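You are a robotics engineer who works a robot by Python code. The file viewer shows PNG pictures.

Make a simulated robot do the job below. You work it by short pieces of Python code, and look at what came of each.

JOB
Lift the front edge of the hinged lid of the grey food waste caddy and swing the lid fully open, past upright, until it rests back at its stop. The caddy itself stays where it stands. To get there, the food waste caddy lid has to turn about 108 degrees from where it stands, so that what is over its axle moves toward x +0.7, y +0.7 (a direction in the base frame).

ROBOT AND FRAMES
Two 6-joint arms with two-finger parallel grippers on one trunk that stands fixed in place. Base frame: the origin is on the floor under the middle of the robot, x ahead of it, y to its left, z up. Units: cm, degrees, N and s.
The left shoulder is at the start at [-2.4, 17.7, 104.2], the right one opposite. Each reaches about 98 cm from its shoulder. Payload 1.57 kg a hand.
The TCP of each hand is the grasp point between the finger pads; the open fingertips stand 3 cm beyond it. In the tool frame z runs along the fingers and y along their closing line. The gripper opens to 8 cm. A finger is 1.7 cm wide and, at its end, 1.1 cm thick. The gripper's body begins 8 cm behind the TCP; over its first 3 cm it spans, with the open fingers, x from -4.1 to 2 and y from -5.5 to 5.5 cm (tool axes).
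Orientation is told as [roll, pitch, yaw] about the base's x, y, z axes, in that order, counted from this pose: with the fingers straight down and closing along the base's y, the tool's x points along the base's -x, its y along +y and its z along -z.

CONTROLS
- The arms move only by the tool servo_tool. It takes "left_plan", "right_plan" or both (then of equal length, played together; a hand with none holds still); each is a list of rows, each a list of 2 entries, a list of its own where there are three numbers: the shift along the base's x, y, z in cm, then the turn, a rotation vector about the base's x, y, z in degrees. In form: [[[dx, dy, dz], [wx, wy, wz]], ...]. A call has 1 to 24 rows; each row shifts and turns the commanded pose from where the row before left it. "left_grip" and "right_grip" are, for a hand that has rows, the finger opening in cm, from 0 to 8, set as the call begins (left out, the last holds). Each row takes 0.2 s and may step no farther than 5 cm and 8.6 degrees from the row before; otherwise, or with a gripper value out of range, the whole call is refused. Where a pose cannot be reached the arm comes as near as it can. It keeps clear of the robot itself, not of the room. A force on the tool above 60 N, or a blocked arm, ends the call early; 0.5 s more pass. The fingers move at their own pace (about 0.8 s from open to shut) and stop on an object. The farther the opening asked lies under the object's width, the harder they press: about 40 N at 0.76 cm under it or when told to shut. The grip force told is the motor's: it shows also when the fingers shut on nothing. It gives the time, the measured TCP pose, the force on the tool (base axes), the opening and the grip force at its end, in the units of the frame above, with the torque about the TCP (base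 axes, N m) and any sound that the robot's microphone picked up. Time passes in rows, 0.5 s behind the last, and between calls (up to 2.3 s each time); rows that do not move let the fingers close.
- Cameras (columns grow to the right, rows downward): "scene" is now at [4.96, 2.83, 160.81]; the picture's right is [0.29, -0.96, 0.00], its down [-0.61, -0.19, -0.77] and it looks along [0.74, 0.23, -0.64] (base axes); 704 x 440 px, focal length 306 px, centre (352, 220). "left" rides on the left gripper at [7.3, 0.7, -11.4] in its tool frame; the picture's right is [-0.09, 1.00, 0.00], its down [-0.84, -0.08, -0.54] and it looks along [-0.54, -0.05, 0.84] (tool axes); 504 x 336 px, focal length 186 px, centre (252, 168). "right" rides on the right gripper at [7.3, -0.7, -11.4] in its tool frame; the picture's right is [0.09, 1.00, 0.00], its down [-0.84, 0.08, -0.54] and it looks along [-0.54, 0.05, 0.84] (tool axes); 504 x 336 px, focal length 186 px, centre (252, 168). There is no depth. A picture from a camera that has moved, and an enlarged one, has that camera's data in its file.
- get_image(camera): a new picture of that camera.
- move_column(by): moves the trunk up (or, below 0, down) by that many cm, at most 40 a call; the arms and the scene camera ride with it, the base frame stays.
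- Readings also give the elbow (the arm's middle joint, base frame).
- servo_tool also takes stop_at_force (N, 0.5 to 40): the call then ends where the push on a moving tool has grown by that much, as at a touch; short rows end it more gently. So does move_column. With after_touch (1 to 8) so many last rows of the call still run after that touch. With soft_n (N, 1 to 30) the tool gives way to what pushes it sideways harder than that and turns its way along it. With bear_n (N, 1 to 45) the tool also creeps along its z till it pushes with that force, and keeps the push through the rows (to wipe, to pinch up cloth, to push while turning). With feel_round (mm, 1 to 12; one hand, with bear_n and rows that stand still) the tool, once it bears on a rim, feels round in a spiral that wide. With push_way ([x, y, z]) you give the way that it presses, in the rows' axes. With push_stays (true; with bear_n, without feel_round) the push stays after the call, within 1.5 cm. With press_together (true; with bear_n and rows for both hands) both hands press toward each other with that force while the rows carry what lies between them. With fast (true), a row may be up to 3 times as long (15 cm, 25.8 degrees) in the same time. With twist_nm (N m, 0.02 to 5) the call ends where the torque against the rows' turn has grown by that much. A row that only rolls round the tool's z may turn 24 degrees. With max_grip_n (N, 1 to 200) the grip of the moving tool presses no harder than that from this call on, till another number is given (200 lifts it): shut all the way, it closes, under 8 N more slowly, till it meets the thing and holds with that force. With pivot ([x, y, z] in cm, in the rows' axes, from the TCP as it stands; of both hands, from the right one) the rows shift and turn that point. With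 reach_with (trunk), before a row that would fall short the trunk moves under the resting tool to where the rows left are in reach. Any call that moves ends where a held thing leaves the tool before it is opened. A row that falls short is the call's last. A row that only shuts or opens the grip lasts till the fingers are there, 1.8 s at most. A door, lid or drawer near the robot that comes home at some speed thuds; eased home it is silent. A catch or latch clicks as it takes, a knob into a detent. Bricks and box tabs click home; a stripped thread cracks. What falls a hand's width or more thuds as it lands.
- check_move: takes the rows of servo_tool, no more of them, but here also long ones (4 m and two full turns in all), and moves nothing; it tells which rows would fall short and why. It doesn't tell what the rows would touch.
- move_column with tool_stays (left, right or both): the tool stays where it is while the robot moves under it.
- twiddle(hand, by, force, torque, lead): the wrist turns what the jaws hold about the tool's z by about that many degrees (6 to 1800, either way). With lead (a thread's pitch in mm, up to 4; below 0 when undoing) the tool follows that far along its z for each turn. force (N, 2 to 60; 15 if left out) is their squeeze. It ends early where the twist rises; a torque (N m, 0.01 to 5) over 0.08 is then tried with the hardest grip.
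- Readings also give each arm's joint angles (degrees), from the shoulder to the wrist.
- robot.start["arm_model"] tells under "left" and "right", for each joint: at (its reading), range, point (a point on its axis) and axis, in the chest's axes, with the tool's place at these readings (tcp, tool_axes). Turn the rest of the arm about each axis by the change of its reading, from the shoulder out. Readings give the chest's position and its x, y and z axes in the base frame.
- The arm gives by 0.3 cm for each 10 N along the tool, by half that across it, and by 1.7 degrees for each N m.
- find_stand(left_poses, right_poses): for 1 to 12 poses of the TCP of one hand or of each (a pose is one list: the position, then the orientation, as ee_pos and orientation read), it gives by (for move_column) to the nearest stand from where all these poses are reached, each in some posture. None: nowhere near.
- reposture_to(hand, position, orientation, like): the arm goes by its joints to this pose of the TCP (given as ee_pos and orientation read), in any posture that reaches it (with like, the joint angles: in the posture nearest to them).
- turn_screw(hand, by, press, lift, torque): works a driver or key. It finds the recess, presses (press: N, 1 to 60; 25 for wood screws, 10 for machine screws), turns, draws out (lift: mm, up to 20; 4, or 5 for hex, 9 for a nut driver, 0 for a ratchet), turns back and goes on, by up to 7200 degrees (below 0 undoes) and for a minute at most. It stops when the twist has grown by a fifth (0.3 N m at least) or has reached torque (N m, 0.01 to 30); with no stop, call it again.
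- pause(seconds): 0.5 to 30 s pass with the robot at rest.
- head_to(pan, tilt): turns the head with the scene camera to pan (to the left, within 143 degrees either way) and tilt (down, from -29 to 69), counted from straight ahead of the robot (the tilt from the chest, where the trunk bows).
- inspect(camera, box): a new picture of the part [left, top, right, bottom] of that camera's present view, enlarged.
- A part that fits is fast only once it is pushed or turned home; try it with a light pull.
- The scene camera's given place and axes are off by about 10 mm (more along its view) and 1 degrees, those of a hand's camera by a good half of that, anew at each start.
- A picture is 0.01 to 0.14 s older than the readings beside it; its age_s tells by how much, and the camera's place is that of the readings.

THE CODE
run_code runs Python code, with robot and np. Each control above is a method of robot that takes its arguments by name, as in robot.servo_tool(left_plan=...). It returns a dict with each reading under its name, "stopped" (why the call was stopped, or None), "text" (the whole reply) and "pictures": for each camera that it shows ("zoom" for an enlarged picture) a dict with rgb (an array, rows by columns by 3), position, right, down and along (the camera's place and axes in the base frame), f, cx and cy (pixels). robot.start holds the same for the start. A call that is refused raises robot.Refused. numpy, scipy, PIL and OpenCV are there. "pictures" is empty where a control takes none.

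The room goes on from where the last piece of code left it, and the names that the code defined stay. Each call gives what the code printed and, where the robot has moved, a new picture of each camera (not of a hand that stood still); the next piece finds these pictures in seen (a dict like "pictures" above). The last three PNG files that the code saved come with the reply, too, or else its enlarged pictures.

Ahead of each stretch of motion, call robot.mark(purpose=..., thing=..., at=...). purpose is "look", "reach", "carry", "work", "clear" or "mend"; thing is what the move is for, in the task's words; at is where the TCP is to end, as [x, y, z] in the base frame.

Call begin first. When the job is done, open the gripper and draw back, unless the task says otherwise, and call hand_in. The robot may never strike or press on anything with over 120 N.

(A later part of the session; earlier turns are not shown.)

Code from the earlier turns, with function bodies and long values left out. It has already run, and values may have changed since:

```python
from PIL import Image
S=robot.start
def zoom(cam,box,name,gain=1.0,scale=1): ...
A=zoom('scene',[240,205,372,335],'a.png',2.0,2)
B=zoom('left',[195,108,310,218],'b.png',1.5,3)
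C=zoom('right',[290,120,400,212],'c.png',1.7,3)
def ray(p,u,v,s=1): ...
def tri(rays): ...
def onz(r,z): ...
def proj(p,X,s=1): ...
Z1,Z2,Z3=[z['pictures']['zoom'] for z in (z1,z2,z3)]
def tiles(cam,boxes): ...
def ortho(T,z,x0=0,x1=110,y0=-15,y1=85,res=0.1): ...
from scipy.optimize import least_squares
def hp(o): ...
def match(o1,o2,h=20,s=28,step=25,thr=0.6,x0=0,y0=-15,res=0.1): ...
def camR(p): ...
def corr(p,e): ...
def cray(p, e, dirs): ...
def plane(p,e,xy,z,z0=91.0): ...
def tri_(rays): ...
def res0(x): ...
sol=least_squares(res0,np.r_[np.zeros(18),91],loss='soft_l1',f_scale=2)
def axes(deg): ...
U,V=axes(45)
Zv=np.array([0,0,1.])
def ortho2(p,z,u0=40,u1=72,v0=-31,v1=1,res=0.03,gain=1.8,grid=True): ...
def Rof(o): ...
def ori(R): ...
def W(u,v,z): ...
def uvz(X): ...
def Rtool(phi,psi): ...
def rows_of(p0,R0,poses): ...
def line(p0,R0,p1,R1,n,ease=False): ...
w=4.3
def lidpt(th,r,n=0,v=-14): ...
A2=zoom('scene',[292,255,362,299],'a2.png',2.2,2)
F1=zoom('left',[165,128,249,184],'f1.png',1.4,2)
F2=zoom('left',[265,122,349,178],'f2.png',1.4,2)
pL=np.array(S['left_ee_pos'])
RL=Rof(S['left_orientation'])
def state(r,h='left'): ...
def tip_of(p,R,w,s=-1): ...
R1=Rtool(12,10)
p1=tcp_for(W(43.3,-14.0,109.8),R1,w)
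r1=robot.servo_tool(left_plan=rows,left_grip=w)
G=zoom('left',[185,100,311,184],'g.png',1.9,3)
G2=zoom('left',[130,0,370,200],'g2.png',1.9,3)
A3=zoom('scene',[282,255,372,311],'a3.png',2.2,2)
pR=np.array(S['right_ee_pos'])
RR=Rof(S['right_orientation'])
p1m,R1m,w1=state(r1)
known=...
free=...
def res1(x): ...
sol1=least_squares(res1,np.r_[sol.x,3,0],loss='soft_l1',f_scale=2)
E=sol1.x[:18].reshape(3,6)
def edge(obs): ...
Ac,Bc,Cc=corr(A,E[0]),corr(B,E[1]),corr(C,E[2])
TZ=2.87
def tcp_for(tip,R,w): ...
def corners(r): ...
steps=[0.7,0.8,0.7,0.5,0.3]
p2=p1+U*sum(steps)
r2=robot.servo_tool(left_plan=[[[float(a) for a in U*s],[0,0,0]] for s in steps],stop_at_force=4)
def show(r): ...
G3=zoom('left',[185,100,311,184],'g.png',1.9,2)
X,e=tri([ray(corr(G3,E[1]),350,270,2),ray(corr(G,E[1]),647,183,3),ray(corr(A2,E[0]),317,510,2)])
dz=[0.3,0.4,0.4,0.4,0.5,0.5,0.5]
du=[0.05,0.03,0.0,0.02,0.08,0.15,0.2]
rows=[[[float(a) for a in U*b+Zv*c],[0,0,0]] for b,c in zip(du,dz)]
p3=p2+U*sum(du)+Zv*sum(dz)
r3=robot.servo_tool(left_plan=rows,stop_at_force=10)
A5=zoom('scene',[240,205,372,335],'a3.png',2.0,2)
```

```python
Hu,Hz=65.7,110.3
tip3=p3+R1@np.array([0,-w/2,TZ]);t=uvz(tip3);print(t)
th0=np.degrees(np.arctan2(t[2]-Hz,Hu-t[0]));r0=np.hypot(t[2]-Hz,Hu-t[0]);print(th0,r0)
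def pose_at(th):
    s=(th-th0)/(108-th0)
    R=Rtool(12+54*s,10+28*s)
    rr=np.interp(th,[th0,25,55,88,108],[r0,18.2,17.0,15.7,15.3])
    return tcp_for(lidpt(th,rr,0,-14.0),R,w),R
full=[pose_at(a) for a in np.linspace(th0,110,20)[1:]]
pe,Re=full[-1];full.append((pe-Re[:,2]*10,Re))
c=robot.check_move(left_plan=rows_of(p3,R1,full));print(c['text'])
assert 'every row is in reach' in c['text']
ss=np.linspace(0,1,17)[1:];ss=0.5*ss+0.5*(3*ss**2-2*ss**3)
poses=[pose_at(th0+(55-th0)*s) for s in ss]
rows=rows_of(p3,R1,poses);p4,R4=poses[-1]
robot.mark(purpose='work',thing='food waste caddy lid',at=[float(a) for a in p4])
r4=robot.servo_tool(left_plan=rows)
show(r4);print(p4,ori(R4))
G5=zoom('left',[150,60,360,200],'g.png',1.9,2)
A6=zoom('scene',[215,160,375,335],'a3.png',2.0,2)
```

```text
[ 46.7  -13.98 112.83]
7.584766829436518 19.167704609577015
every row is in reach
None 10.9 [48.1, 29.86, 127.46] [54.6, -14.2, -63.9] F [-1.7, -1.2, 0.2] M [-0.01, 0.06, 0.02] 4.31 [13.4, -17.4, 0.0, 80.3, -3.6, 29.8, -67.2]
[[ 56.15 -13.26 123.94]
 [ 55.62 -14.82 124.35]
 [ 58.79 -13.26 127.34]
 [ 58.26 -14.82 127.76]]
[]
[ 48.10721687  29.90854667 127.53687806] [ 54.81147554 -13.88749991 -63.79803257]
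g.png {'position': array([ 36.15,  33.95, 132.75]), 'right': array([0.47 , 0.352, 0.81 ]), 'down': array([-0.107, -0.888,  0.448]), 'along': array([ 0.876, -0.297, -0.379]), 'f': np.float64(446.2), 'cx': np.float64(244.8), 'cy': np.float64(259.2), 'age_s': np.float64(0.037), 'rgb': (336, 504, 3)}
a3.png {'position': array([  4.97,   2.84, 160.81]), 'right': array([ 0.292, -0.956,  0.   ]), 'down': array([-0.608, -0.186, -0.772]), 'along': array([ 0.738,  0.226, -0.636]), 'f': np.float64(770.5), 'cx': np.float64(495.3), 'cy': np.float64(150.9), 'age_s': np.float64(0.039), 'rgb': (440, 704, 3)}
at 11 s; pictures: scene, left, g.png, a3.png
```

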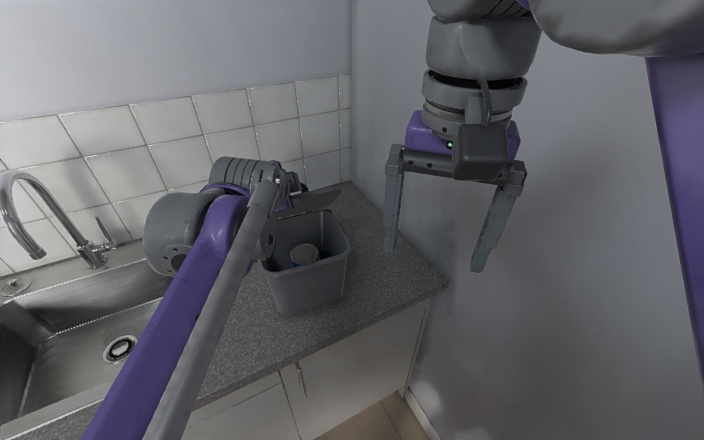

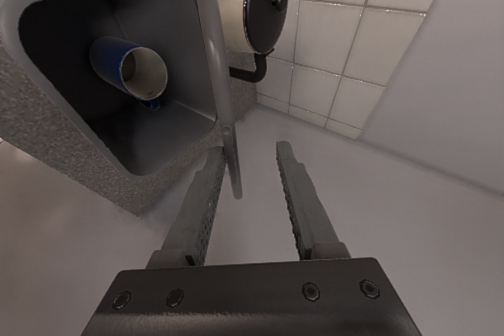

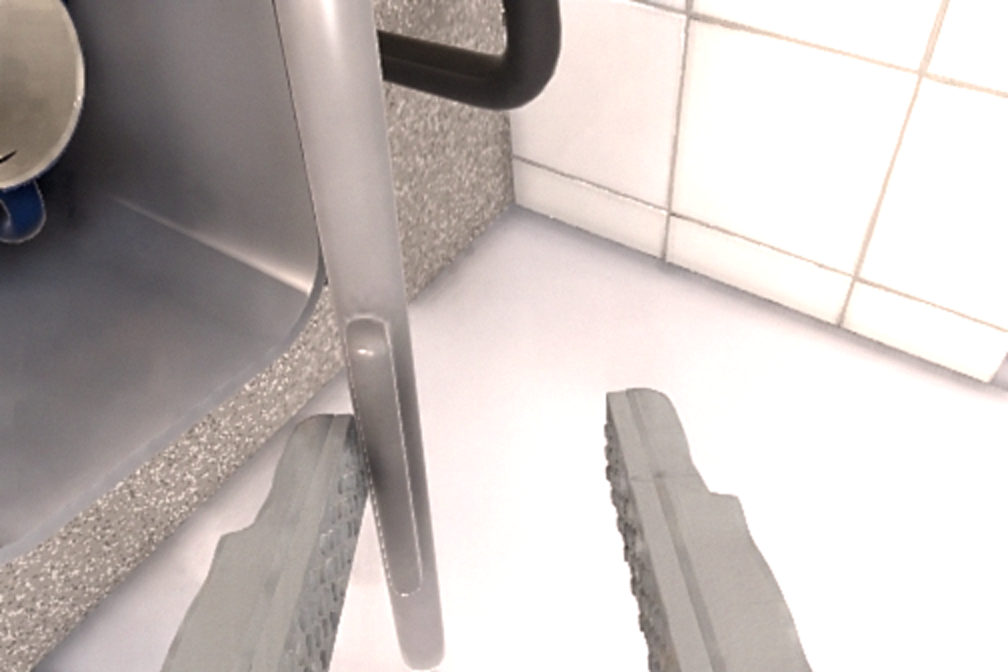

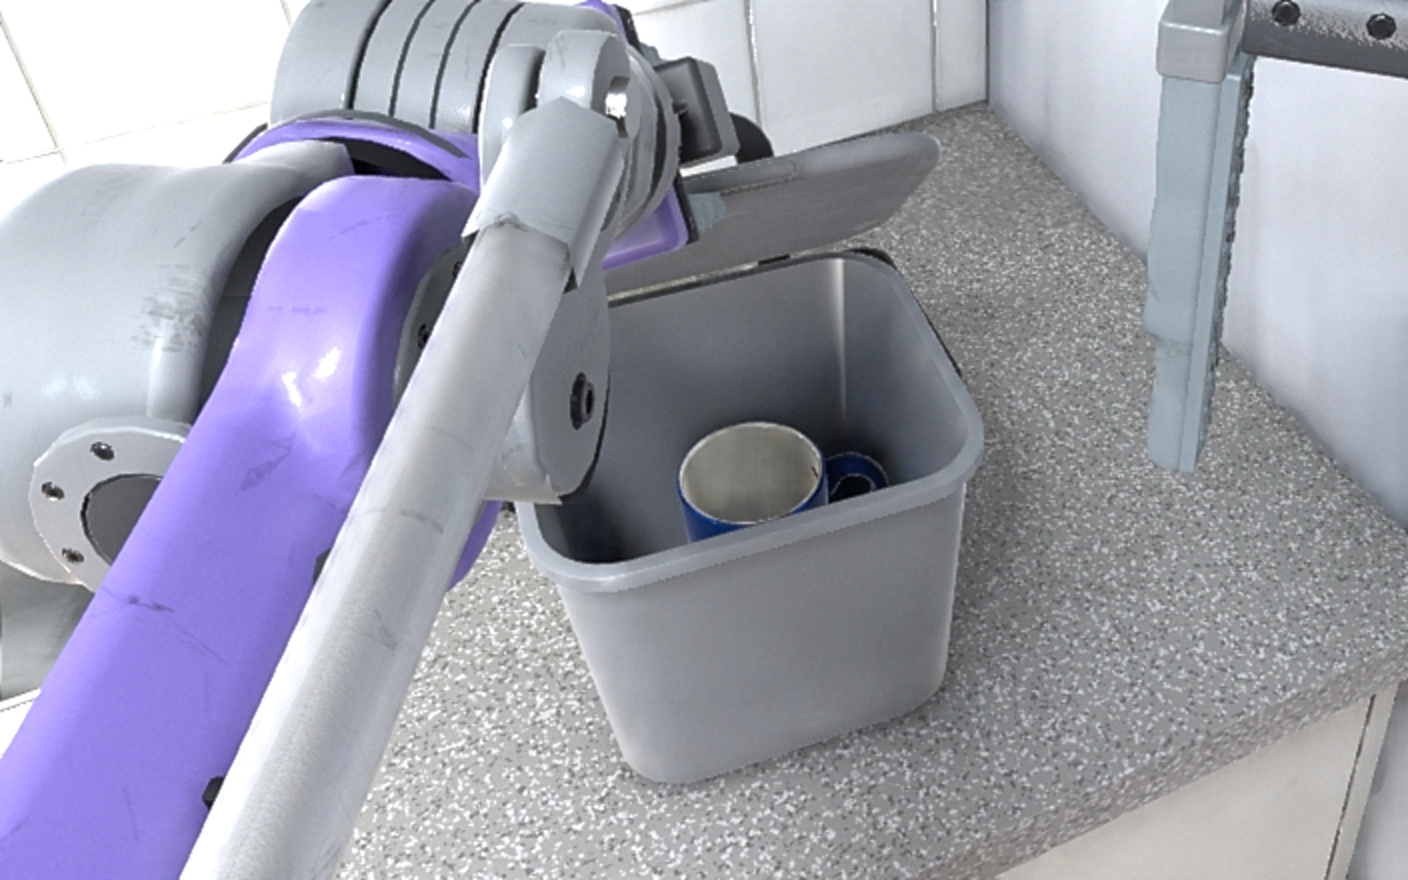

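```python
A7=zoom('scene',[240,185,372,335],'a7.png',2.0,2)
C7=zoom('right',[290,110,440,230],'c7.png',1.7,3)
G7=zoom('left',[0,0,330,220],'g7.png',1.9,3)
print(r4['text'])
```

```text
a7.png {'position': array([  4.97,   2.84, 160.81]), 'right': array([ 0.292, -0.956,  0.   ]), 'down': array([-0.608, -0.186, -0.772]), 'along': array([ 0.738,  0.226, -0.636]), 'f': np.float64(898.9), 'cx': np.float64(486.9), 'cy': np.float64(102.7), 'age_s': np.float64(0.039), 'rgb': (440, 704, 3)}
c7.png {'position': array([ 21.2 ,   1.05, 151.13]), 'right': array([-0.092,  0.996,  0.001]), 'down': array([0.837, 0.077, 0.542]), 'along': array([ 0.539,  0.051, -0.841]), 'f': np.float64(520.5), 'cx': np.float64(-64.4), 'cy': np.float64(162.4), 'age_s': np.float64(0.015), 'rgb': (336, 504, 3)}
g7.png {'position': array([ 36.15,  33.95, 132.75]), 'right': array([0.47 , 0.352, 0.81 ]), 'down': array([-0.107, -0.888,  0.448]), 'along': array([ 0.876, -0.297, -0.379]), 'f': np.float64(283.9), 'cx': np.float64(384.9), 'cy': np.float64(256.6), 'age_s': np.float64(0.037), 'rgb': (336, 504, 3)}
time_s: 10.9
left_ee_pos: [48.1, 29.86, 127.46]
left_orientation: [54.6, -14.2, -63.9]
left_contact_force: [-1.7, -1.2, 0.2]
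left_moment: [-0.01, 0.06, 0.02]
left_gripper_width: 4.31
left_finger_force: 0.2
left_joint angles: [13.4, -17.4, 0.0, 80.3, -3.6, 29.8, -67.2]
left_elbow: [-9.67, 15.19, 137.85]
right_ee_pos: [28.63, 1.68, 139.62]
right_orientation: [0.1, 0.1, 0.0]
right_contact_force: [-0.3, 0.1, -0.2]
right_moment: [0.0, 0.01, 0.01]
right_gripper_width: 8.0
right_finger_force: 0.1
right_joint angles: [-36.3, 6.4, 0.0, 36.5, -2.7, 86.3, 36.3]
right_elbow: [3.35, -15.47, 137.96]
left joints allow a turn about the tool's z of: [100.0, -240.0]
trunk travel left (down, up): [-32.1, 0.6]
chest position: [-5.37, -0.05, 104.4]
chest axes: [[0.9968, 0.0, -0.0797], [0.0, 1.0, 0.0], [0.0797, 0.0, 0.9968]]
head pan, tilt: [17.0, 39.5]
at 11 s; pictures: a7.png, c7.png, g7.png
```

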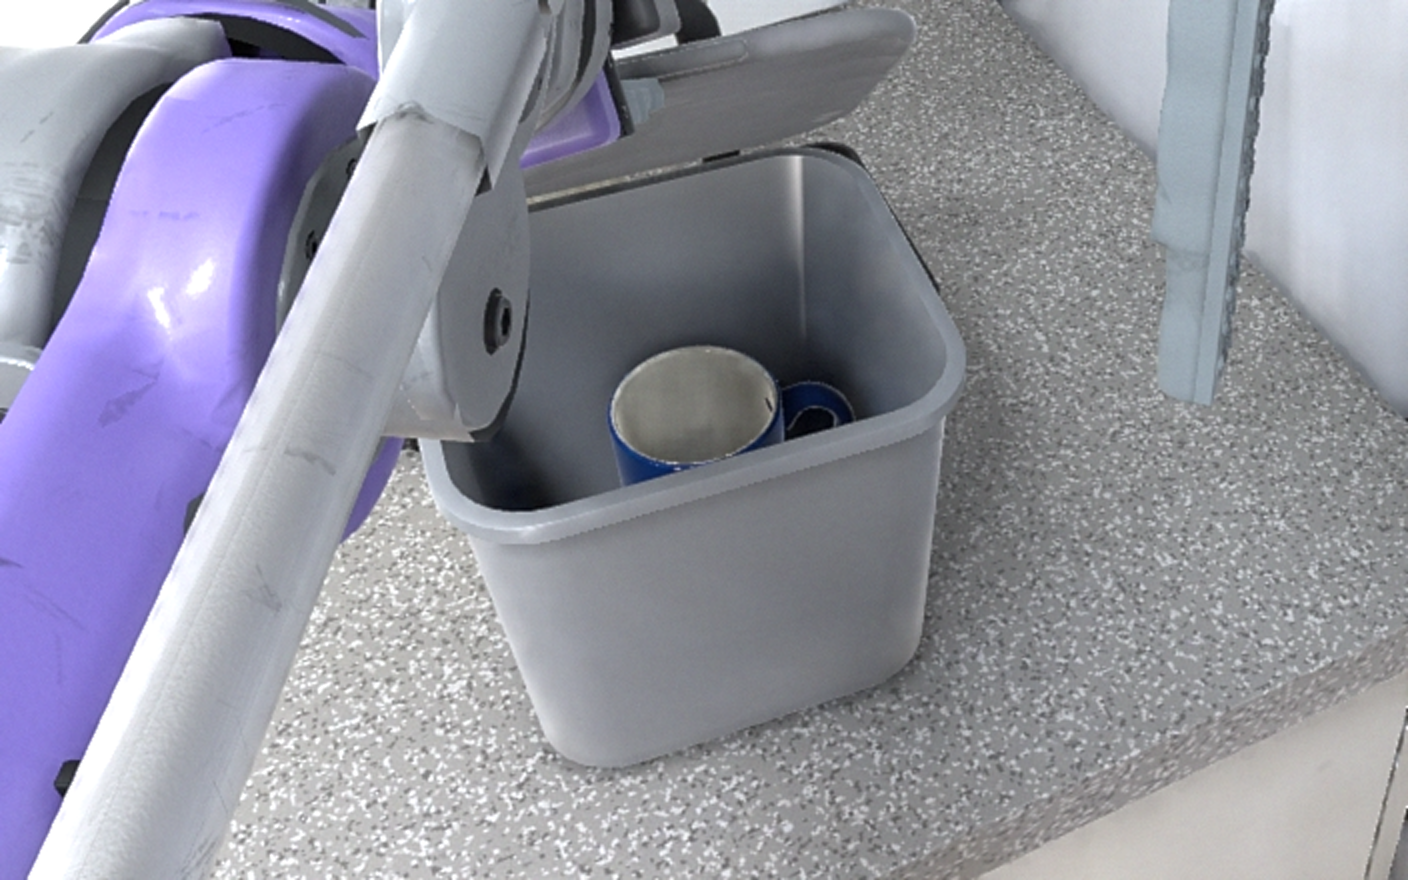

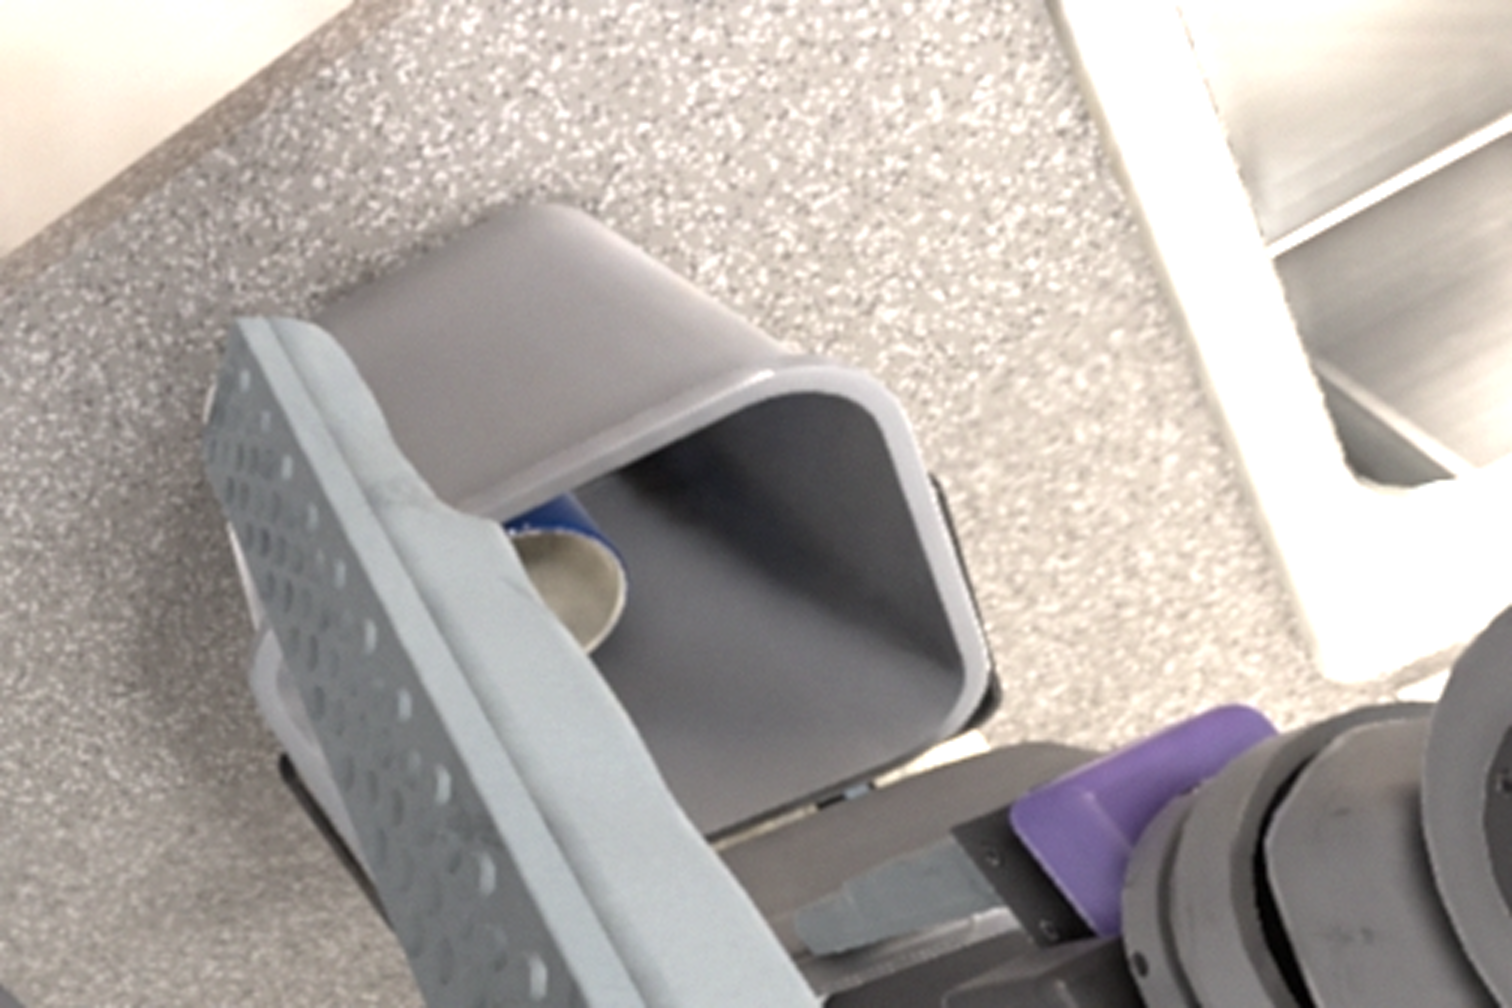

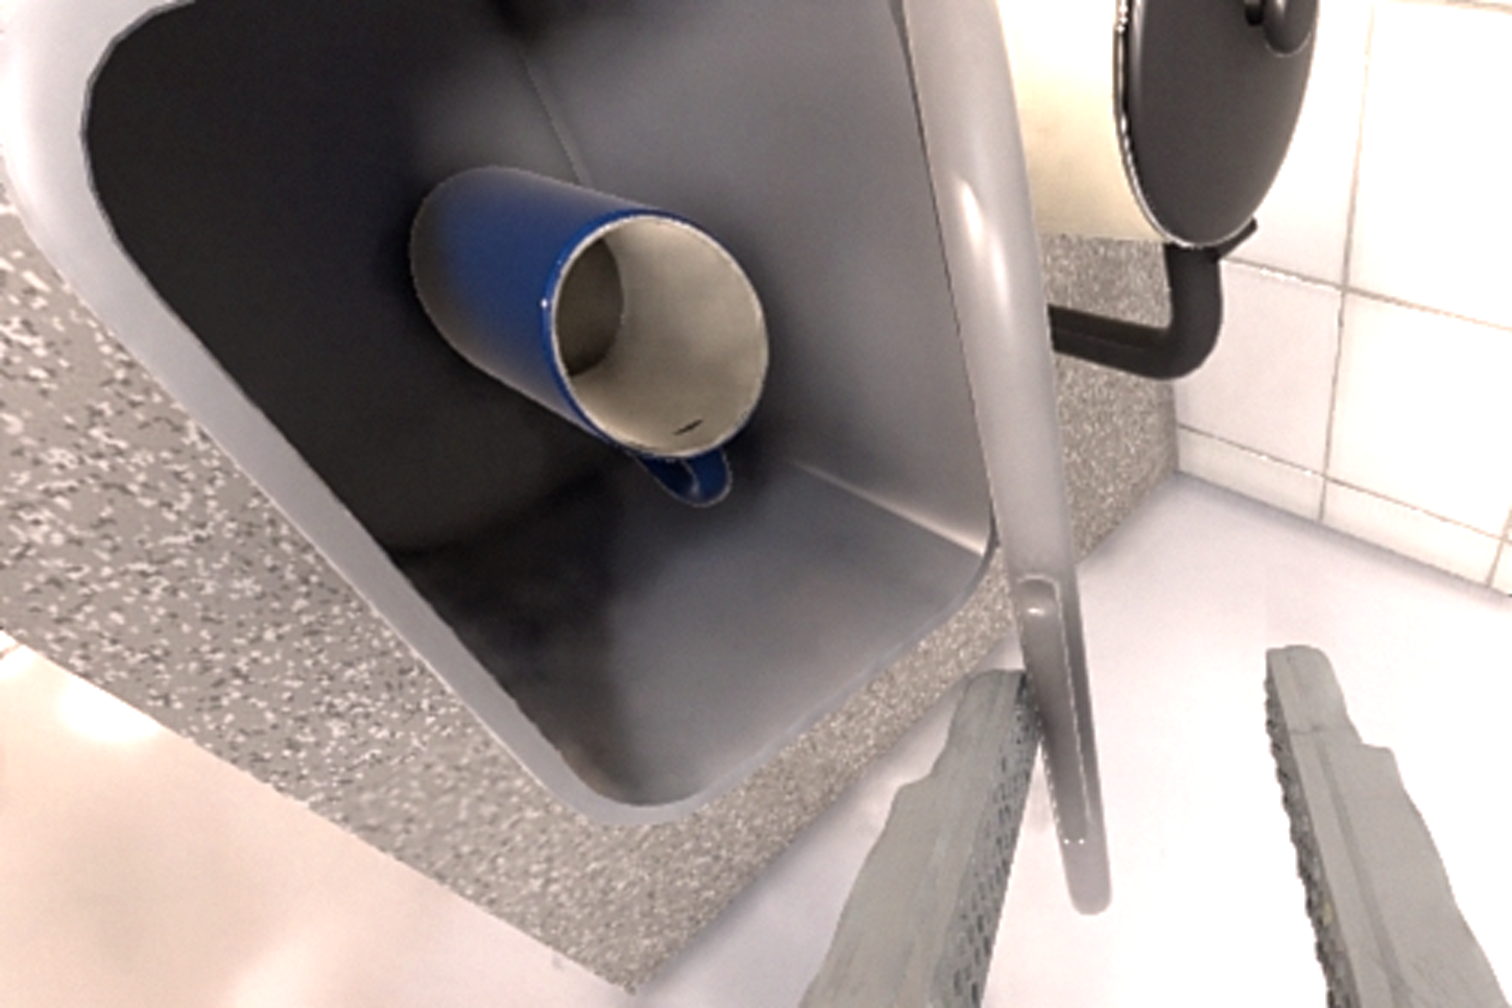

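```python
A7c,C7c,G7c,A5c=corr(A7,E[0]),corr(C7,E[2]),corr(G7,E[1]),corr(A5,E[0])
kw=dict(u0=42,u1=74,v0=-30,v1=0,res=0.04)
im=np.vstack([np.hstack([ortho2(A5c,110.05,**kw),ortho2(A7c,110.05,**kw)]),np.hstack([ortho2(C7c,110.05,**kw),ortho2(G7c,110.05,**kw)])])
Image.fromarray(im).save('rim.png')
im=np.vstack([np.hstack([ortho2(Ac,91,**kw),ortho2(A7c,91,**kw)]),np.hstack([ortho2(Cc,91,**kw),ortho2(C7c,91,**kw)])])
Image.fromarray(im).save('base.png')
X,e=tri([ray(A7c,741,50,2),ray(G7c,1077,838,3)]);print('tab right',uvz(X),e)
o,d=ray(G7c,1039,607,3);print('tab left',uvz(o+d*((X@V+6.36)-o@V)/(d@V)))
```

```text
tab right [ 55.44 -17.85 124.79] [0.1, 0.1]
tab left [ 56.27 -11.49 124.69]
at 11 s; pictures: rim.png, base.png
```

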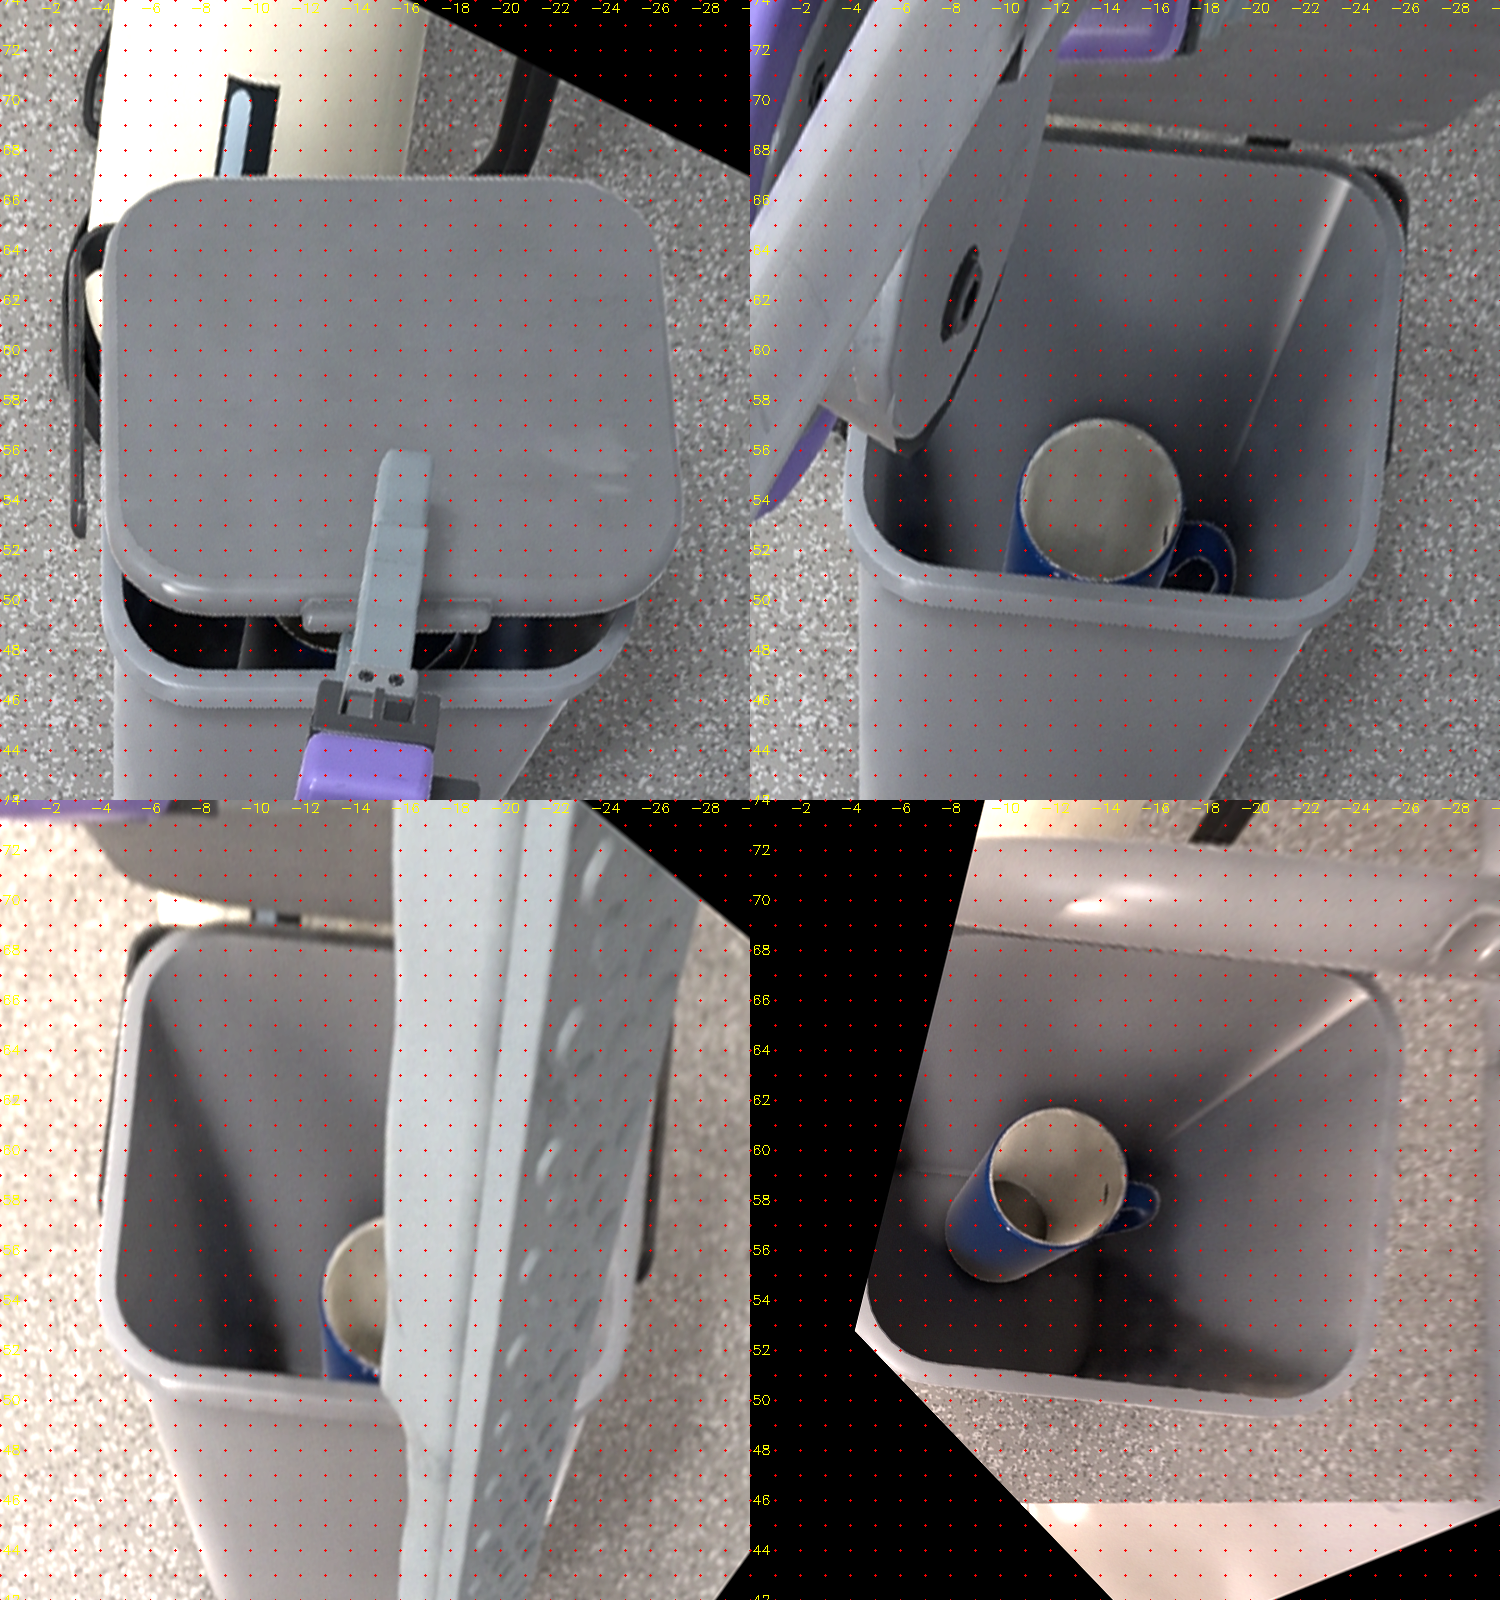

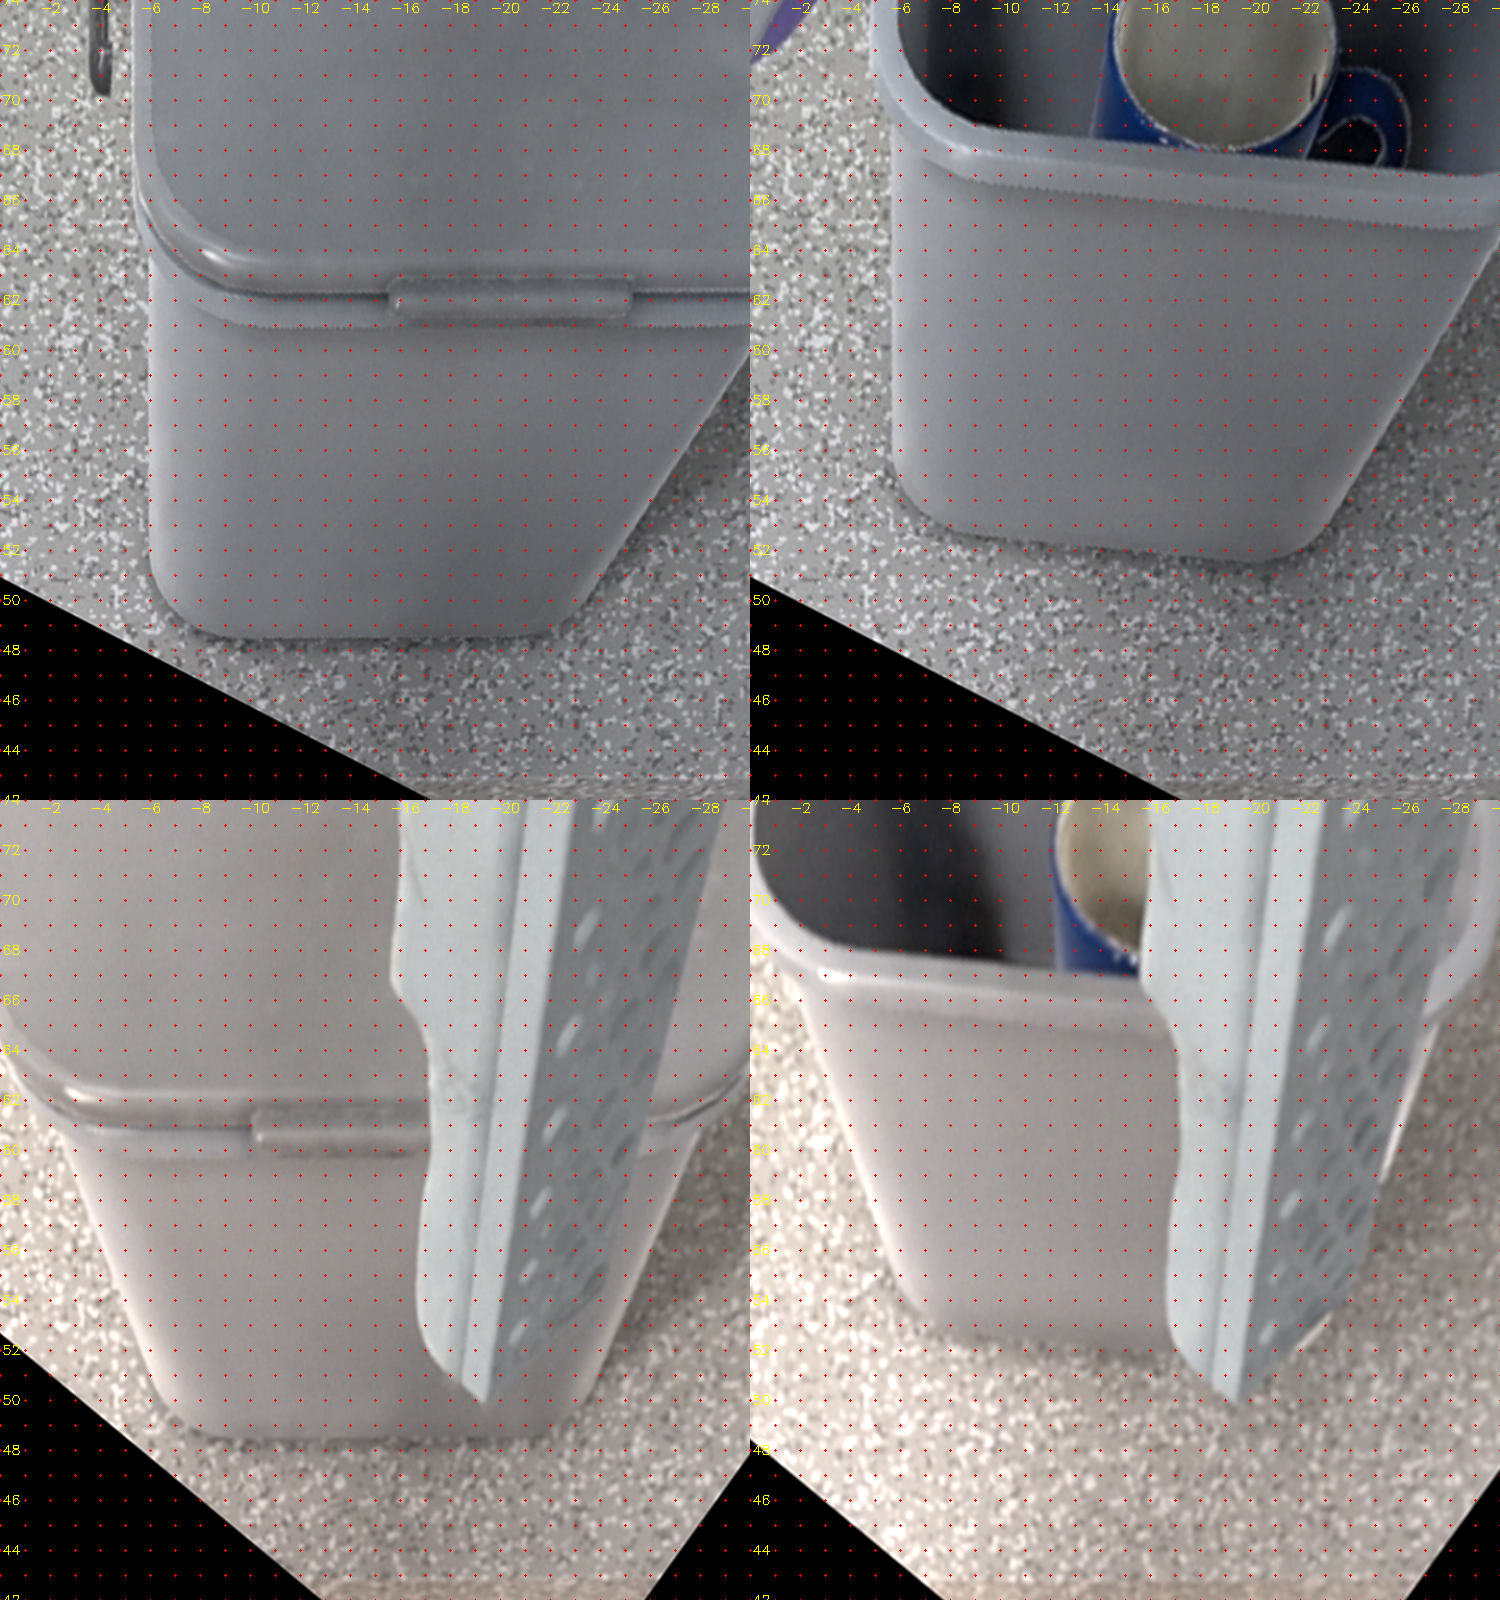

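```python
A8=zoom('scene',[280,180,344,220],'a8.png',2.2,2)
C8=zoom('right',[345,195,420,245],'c8.png',1.9,3)
G8=zoom('left',[190,118,274,174],'g8.png',1.9,3)
rp=robot.pause(seconds=1.5);print(rp['text'])
```

```text
a8.png {'position': array([  4.97,   2.84, 160.81]), 'right': array([ 0.292, -0.956,  0.   ]), 'down': array([-0.608, -0.186, -0.772]), 'along': array([ 0.738,  0.226, -0.636]), 'f': np.float64(3370.8), 'cx': np.float64(792.0), 'cy': np.float64(440.0), 'age_s': np.float64(0.039), 'rgb': (440, 704, 3)}
c8.png {'position': array([ 21.2 ,   1.05, 151.13]), 'right': array([-0.092,  0.996,  0.001]), 'down': array([0.837, 0.077, 0.542]), 'along': array([ 0.539,  0.051, -0.841]), 'f': np.float64(1249.2), 'cx': np.float64(-625.0), 'cy': np.float64(-181.4), 'age_s': np.float64(0.015), 'rgb': (336, 504, 3)}
g8.png {'position': array([ 36.15,  33.95, 132.75]), 'right': array([0.47 , 0.352, 0.81 ]), 'down': array([-0.107, -0.888,  0.448]), 'along': array([ 0.876, -0.297, -0.379]), 'f': np.float64(1115.4), 'cx': np.float64(372.0), 'cy': np.float64(300.0), 'age_s': np.float64(0.037), 'rgb': (336, 504, 3)}
time_s: 12.4
left_ee_pos: [48.13, 29.83, 127.49]
left_orientation: [54.8, -14.2, -64.0]
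left_contact_force: [-0.4, 0.3, -0.2]
left_mean force: [-0.32, -0.12, -0.34]
left_moment: [-0.02, -0.02, -0.01]
left_gripper_width: 4.31
left_finger_force: 0.7
left_joint angles: [13.3, -17.4, 0.0, 80.3, -3.8, 29.7, -67.0]
left_elbow: [-9.67, 15.19, 137.85]
right_ee_pos: [28.63, 1.67, 139.62]
right_orientation: [0.1, 0.1, 0.0]
right_contact_force: [-0.7, -0.6, -0.1]
right_mean force: [0.14, 0.14, -0.07]
right_moment: [-0.01, 0.0, -0.01]
right_gripper_width: 8.0
right_finger_force: 0.0
right_joint angles: [-36.3, 6.4, 0.0, 36.5, -2.7, 86.3, 36.3]
right_elbow: [3.35, -15.47, 137.96]
trunk travel left (down, up): [-32.1, 0.6]
chest position: [-5.37, -0.05, 104.4]
chest axes: [[0.9968, 0.0, -0.0797], [0.0, 1.0, 0.0], [0.0797, 0.0, 0.9968]]
head pan, tilt: [17.0, 39.5]
at 12 s; pictures: scene, a8.png, c8.png, g8.png
```

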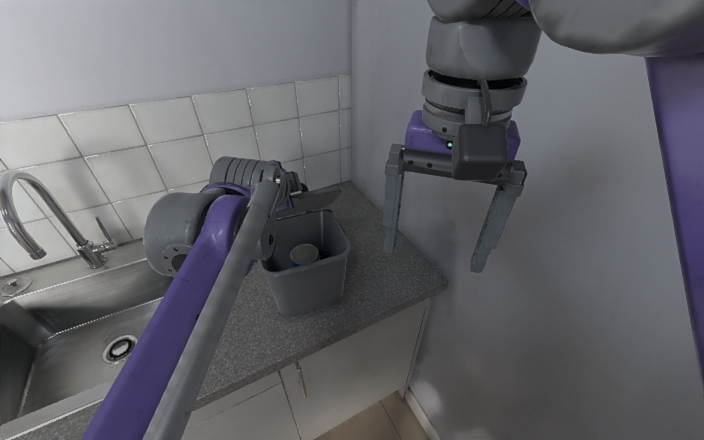

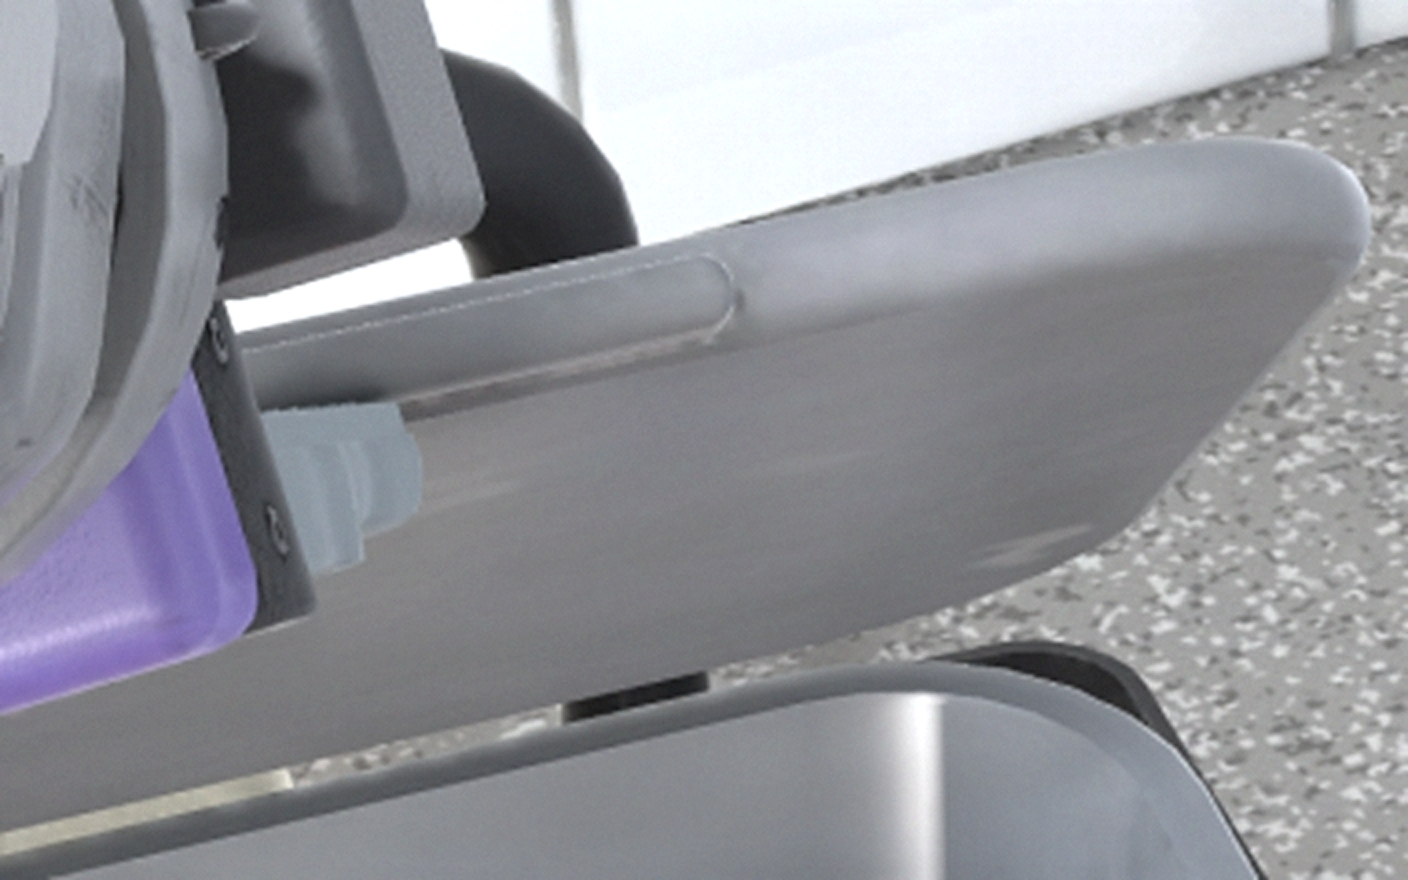

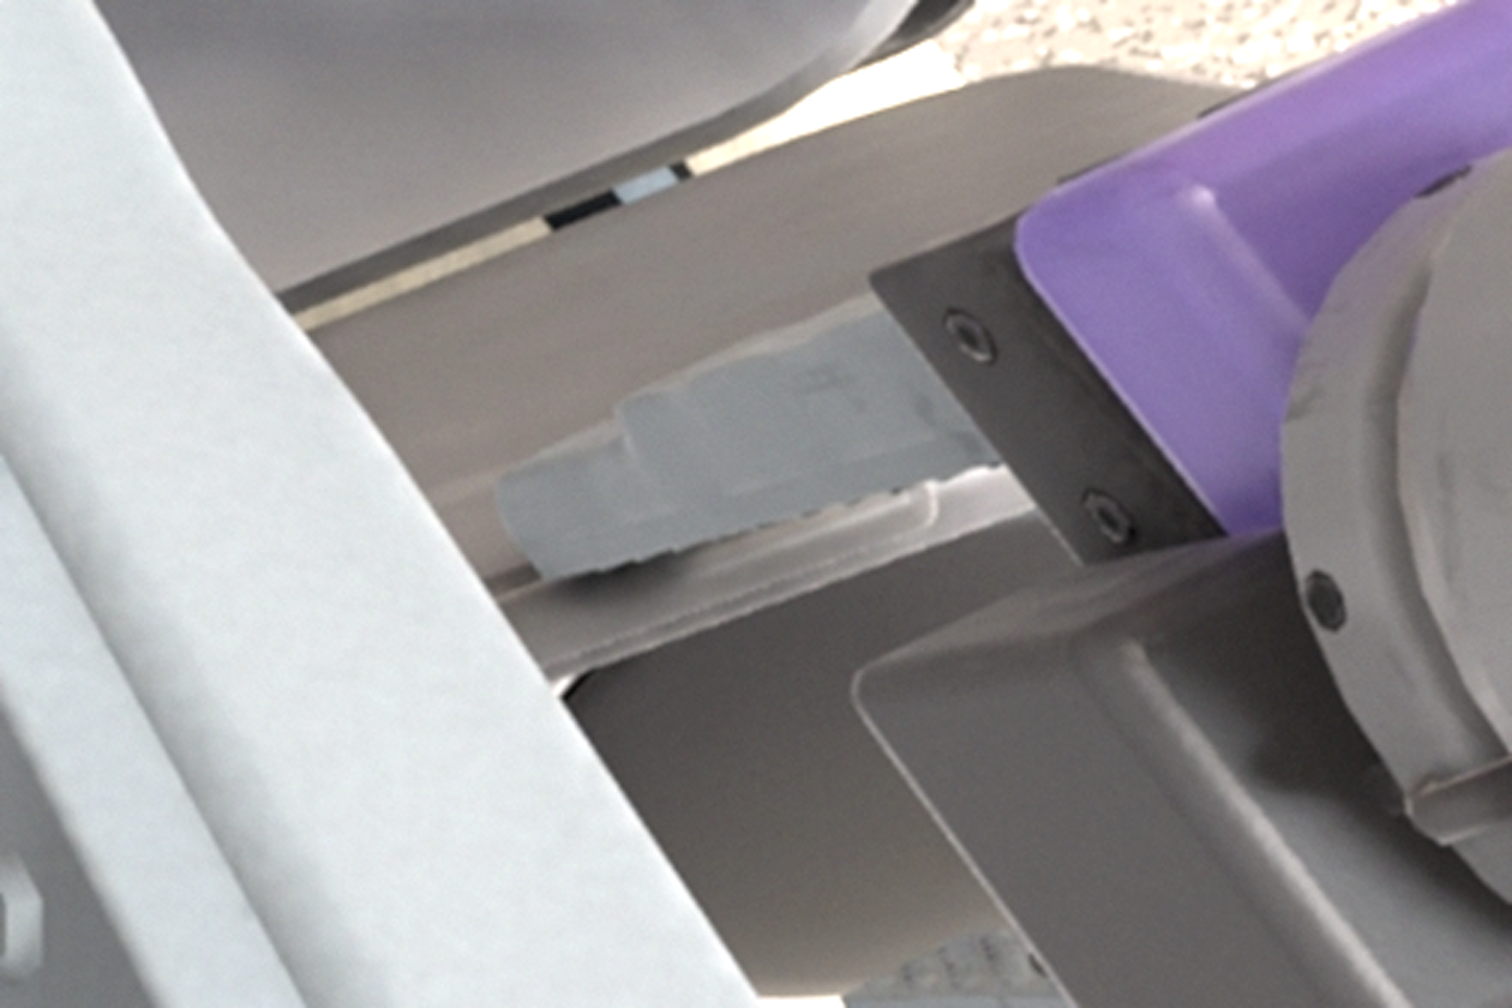

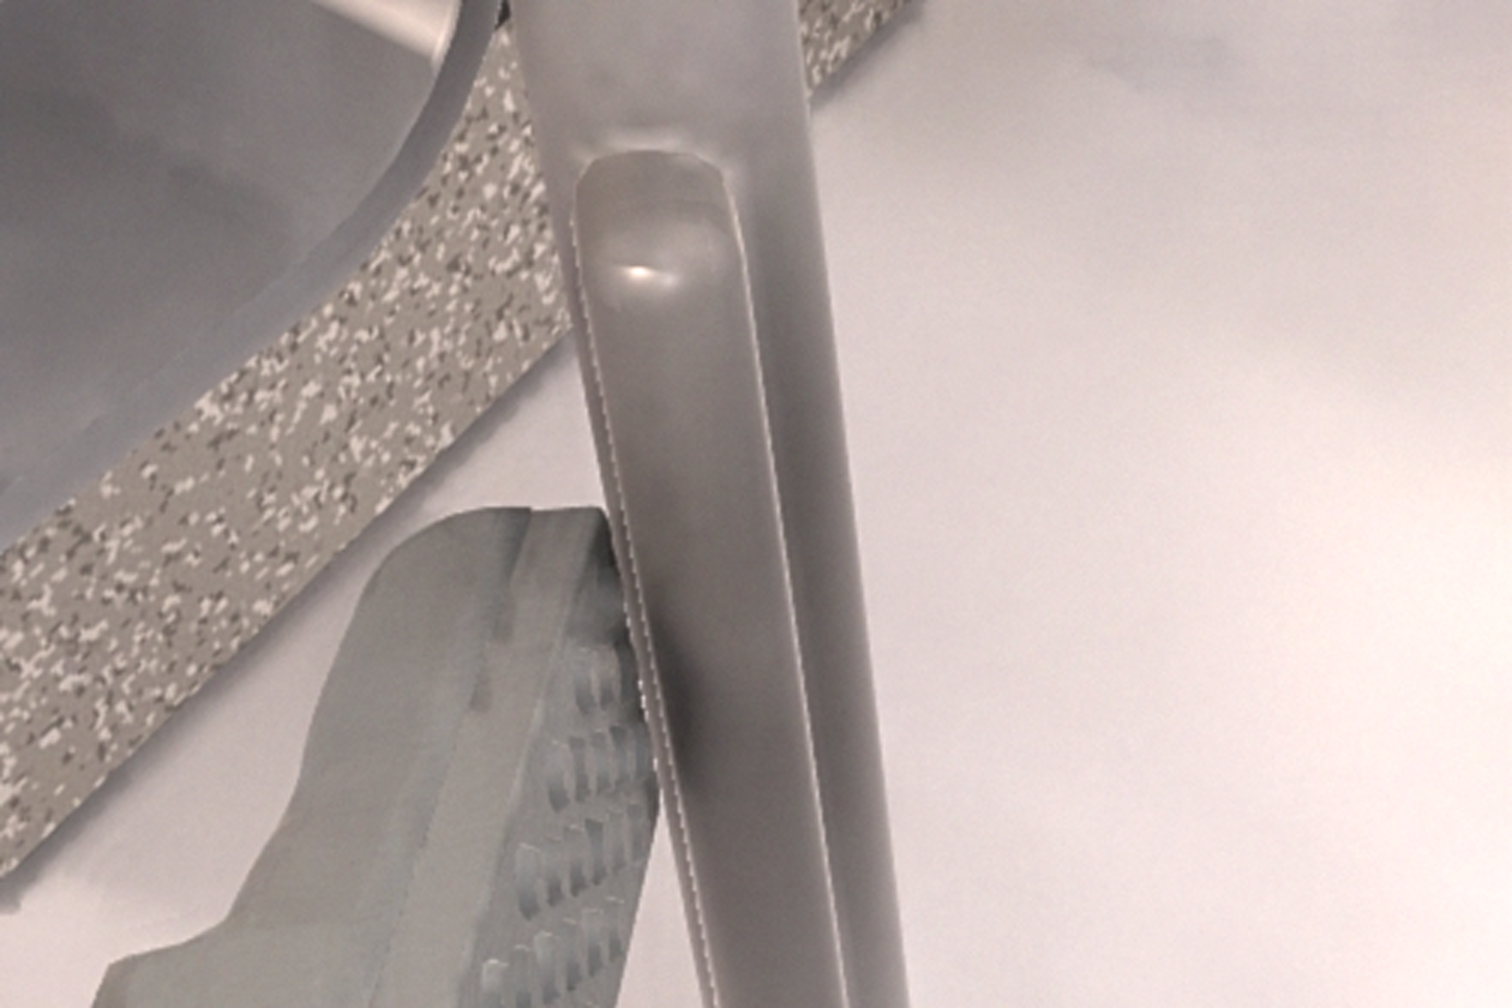

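```python
A9=zoom('scene',[240,185,372,335],'a9.png',2.0,2)
C9=zoom('right',[290,110,440,230],'c9.png',1.7,3)
G9=zoom('left',[0,0,330,220],'g9.png',1.9,3)
A10=zoom('scene',[280,180,344,220],'a10.png',2.2,2)
G10=zoom('left',[190,118,274,190],'g10.png',1.9,3)
A9c,C9c,G9c=corr(A9,E[0]),corr(C9,E[2]),corr(G9,E[1])
im=np.vstack([np.hstack([ortho2(A9c,91,**kw),ortho2(A9c,110.05,**kw)]),np.hstack([ortho2(C9c,110.05,**kw),ortho2(G9c,110.05,**kw)])])
Image.fromarray(im).save('rim.png')
```

```text
a9.png {'position': array([  4.96,   2.83, 160.81]), 'right': array([ 0.292, -0.956,  0.   ]), 'down': array([-0.608, -0.186, -0.772]), 'along': array([ 0.738,  0.226, -0.636]), 'f': np.float64(898.9), 'cx': np.float64(486.9), 'cy': np.float64(102.7), 'age_s': np.float64(0.034), 'rgb': (440, 704, 3)}
c9.png {'position': array([ 21.2 ,   1.04, 151.14]), 'right': array([-0.092,  0.996,  0.001]), 'down': array([0.837, 0.077, 0.542]), 'along': array([ 0.539,  0.051, -0.841]), 'f': np.float64(520.5), 'cx': np.float64(-64.4), 'cy': np.float64(162.4), 'age_s': np.float64(0.043), 'rgb': (336, 504, 3)}
g9.png {'position': array([ 36.17,  33.91, 132.76]), 'right': array([0.468, 0.352, 0.81 ]), 'down': array([-0.107, -0.888,  0.447]), 'along': array([ 0.877, -0.296, -0.378]), 'f': np.float64(283.9), 'cx': np.float64(384.9), 'cy': np.float64(256.6), 'age_s': np.float64(0.032), 'rgb': (336, 504, 3)}
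a10.png {'position': array([  4.96,   2.83, 160.81]), 'right': array([ 0.292, -0.956,  0.   ]), 'down': array([-0.608, -0.186, -0.772]), 'along': array([ 0.738,  0.226, -0.636]), 'f': np.float64(3370.8), 'cx': np.float64(792.0), 'cy': np.float64(440.0), 'age_s': np.float64(0.034), 'rgb': (440, 704, 3)}
g10.png {'position': array([ 36.17,  33.91, 132.76]), 'right': array([0.468, 0.352, 0.81 ]), 'down': array([-0.107, -0.888,  0.447]), 'along': array([ 0.877, -0.296, -0.378]), 'f': np.float64(867.5), 'cx': np.float64(345.3), 'cy': np.float64(233.3), 'age_s': np.float64(0.032), 'rgb': (336, 504, 3)}
at 12 s; pictures: a10.png, g10.png, rim.png
```

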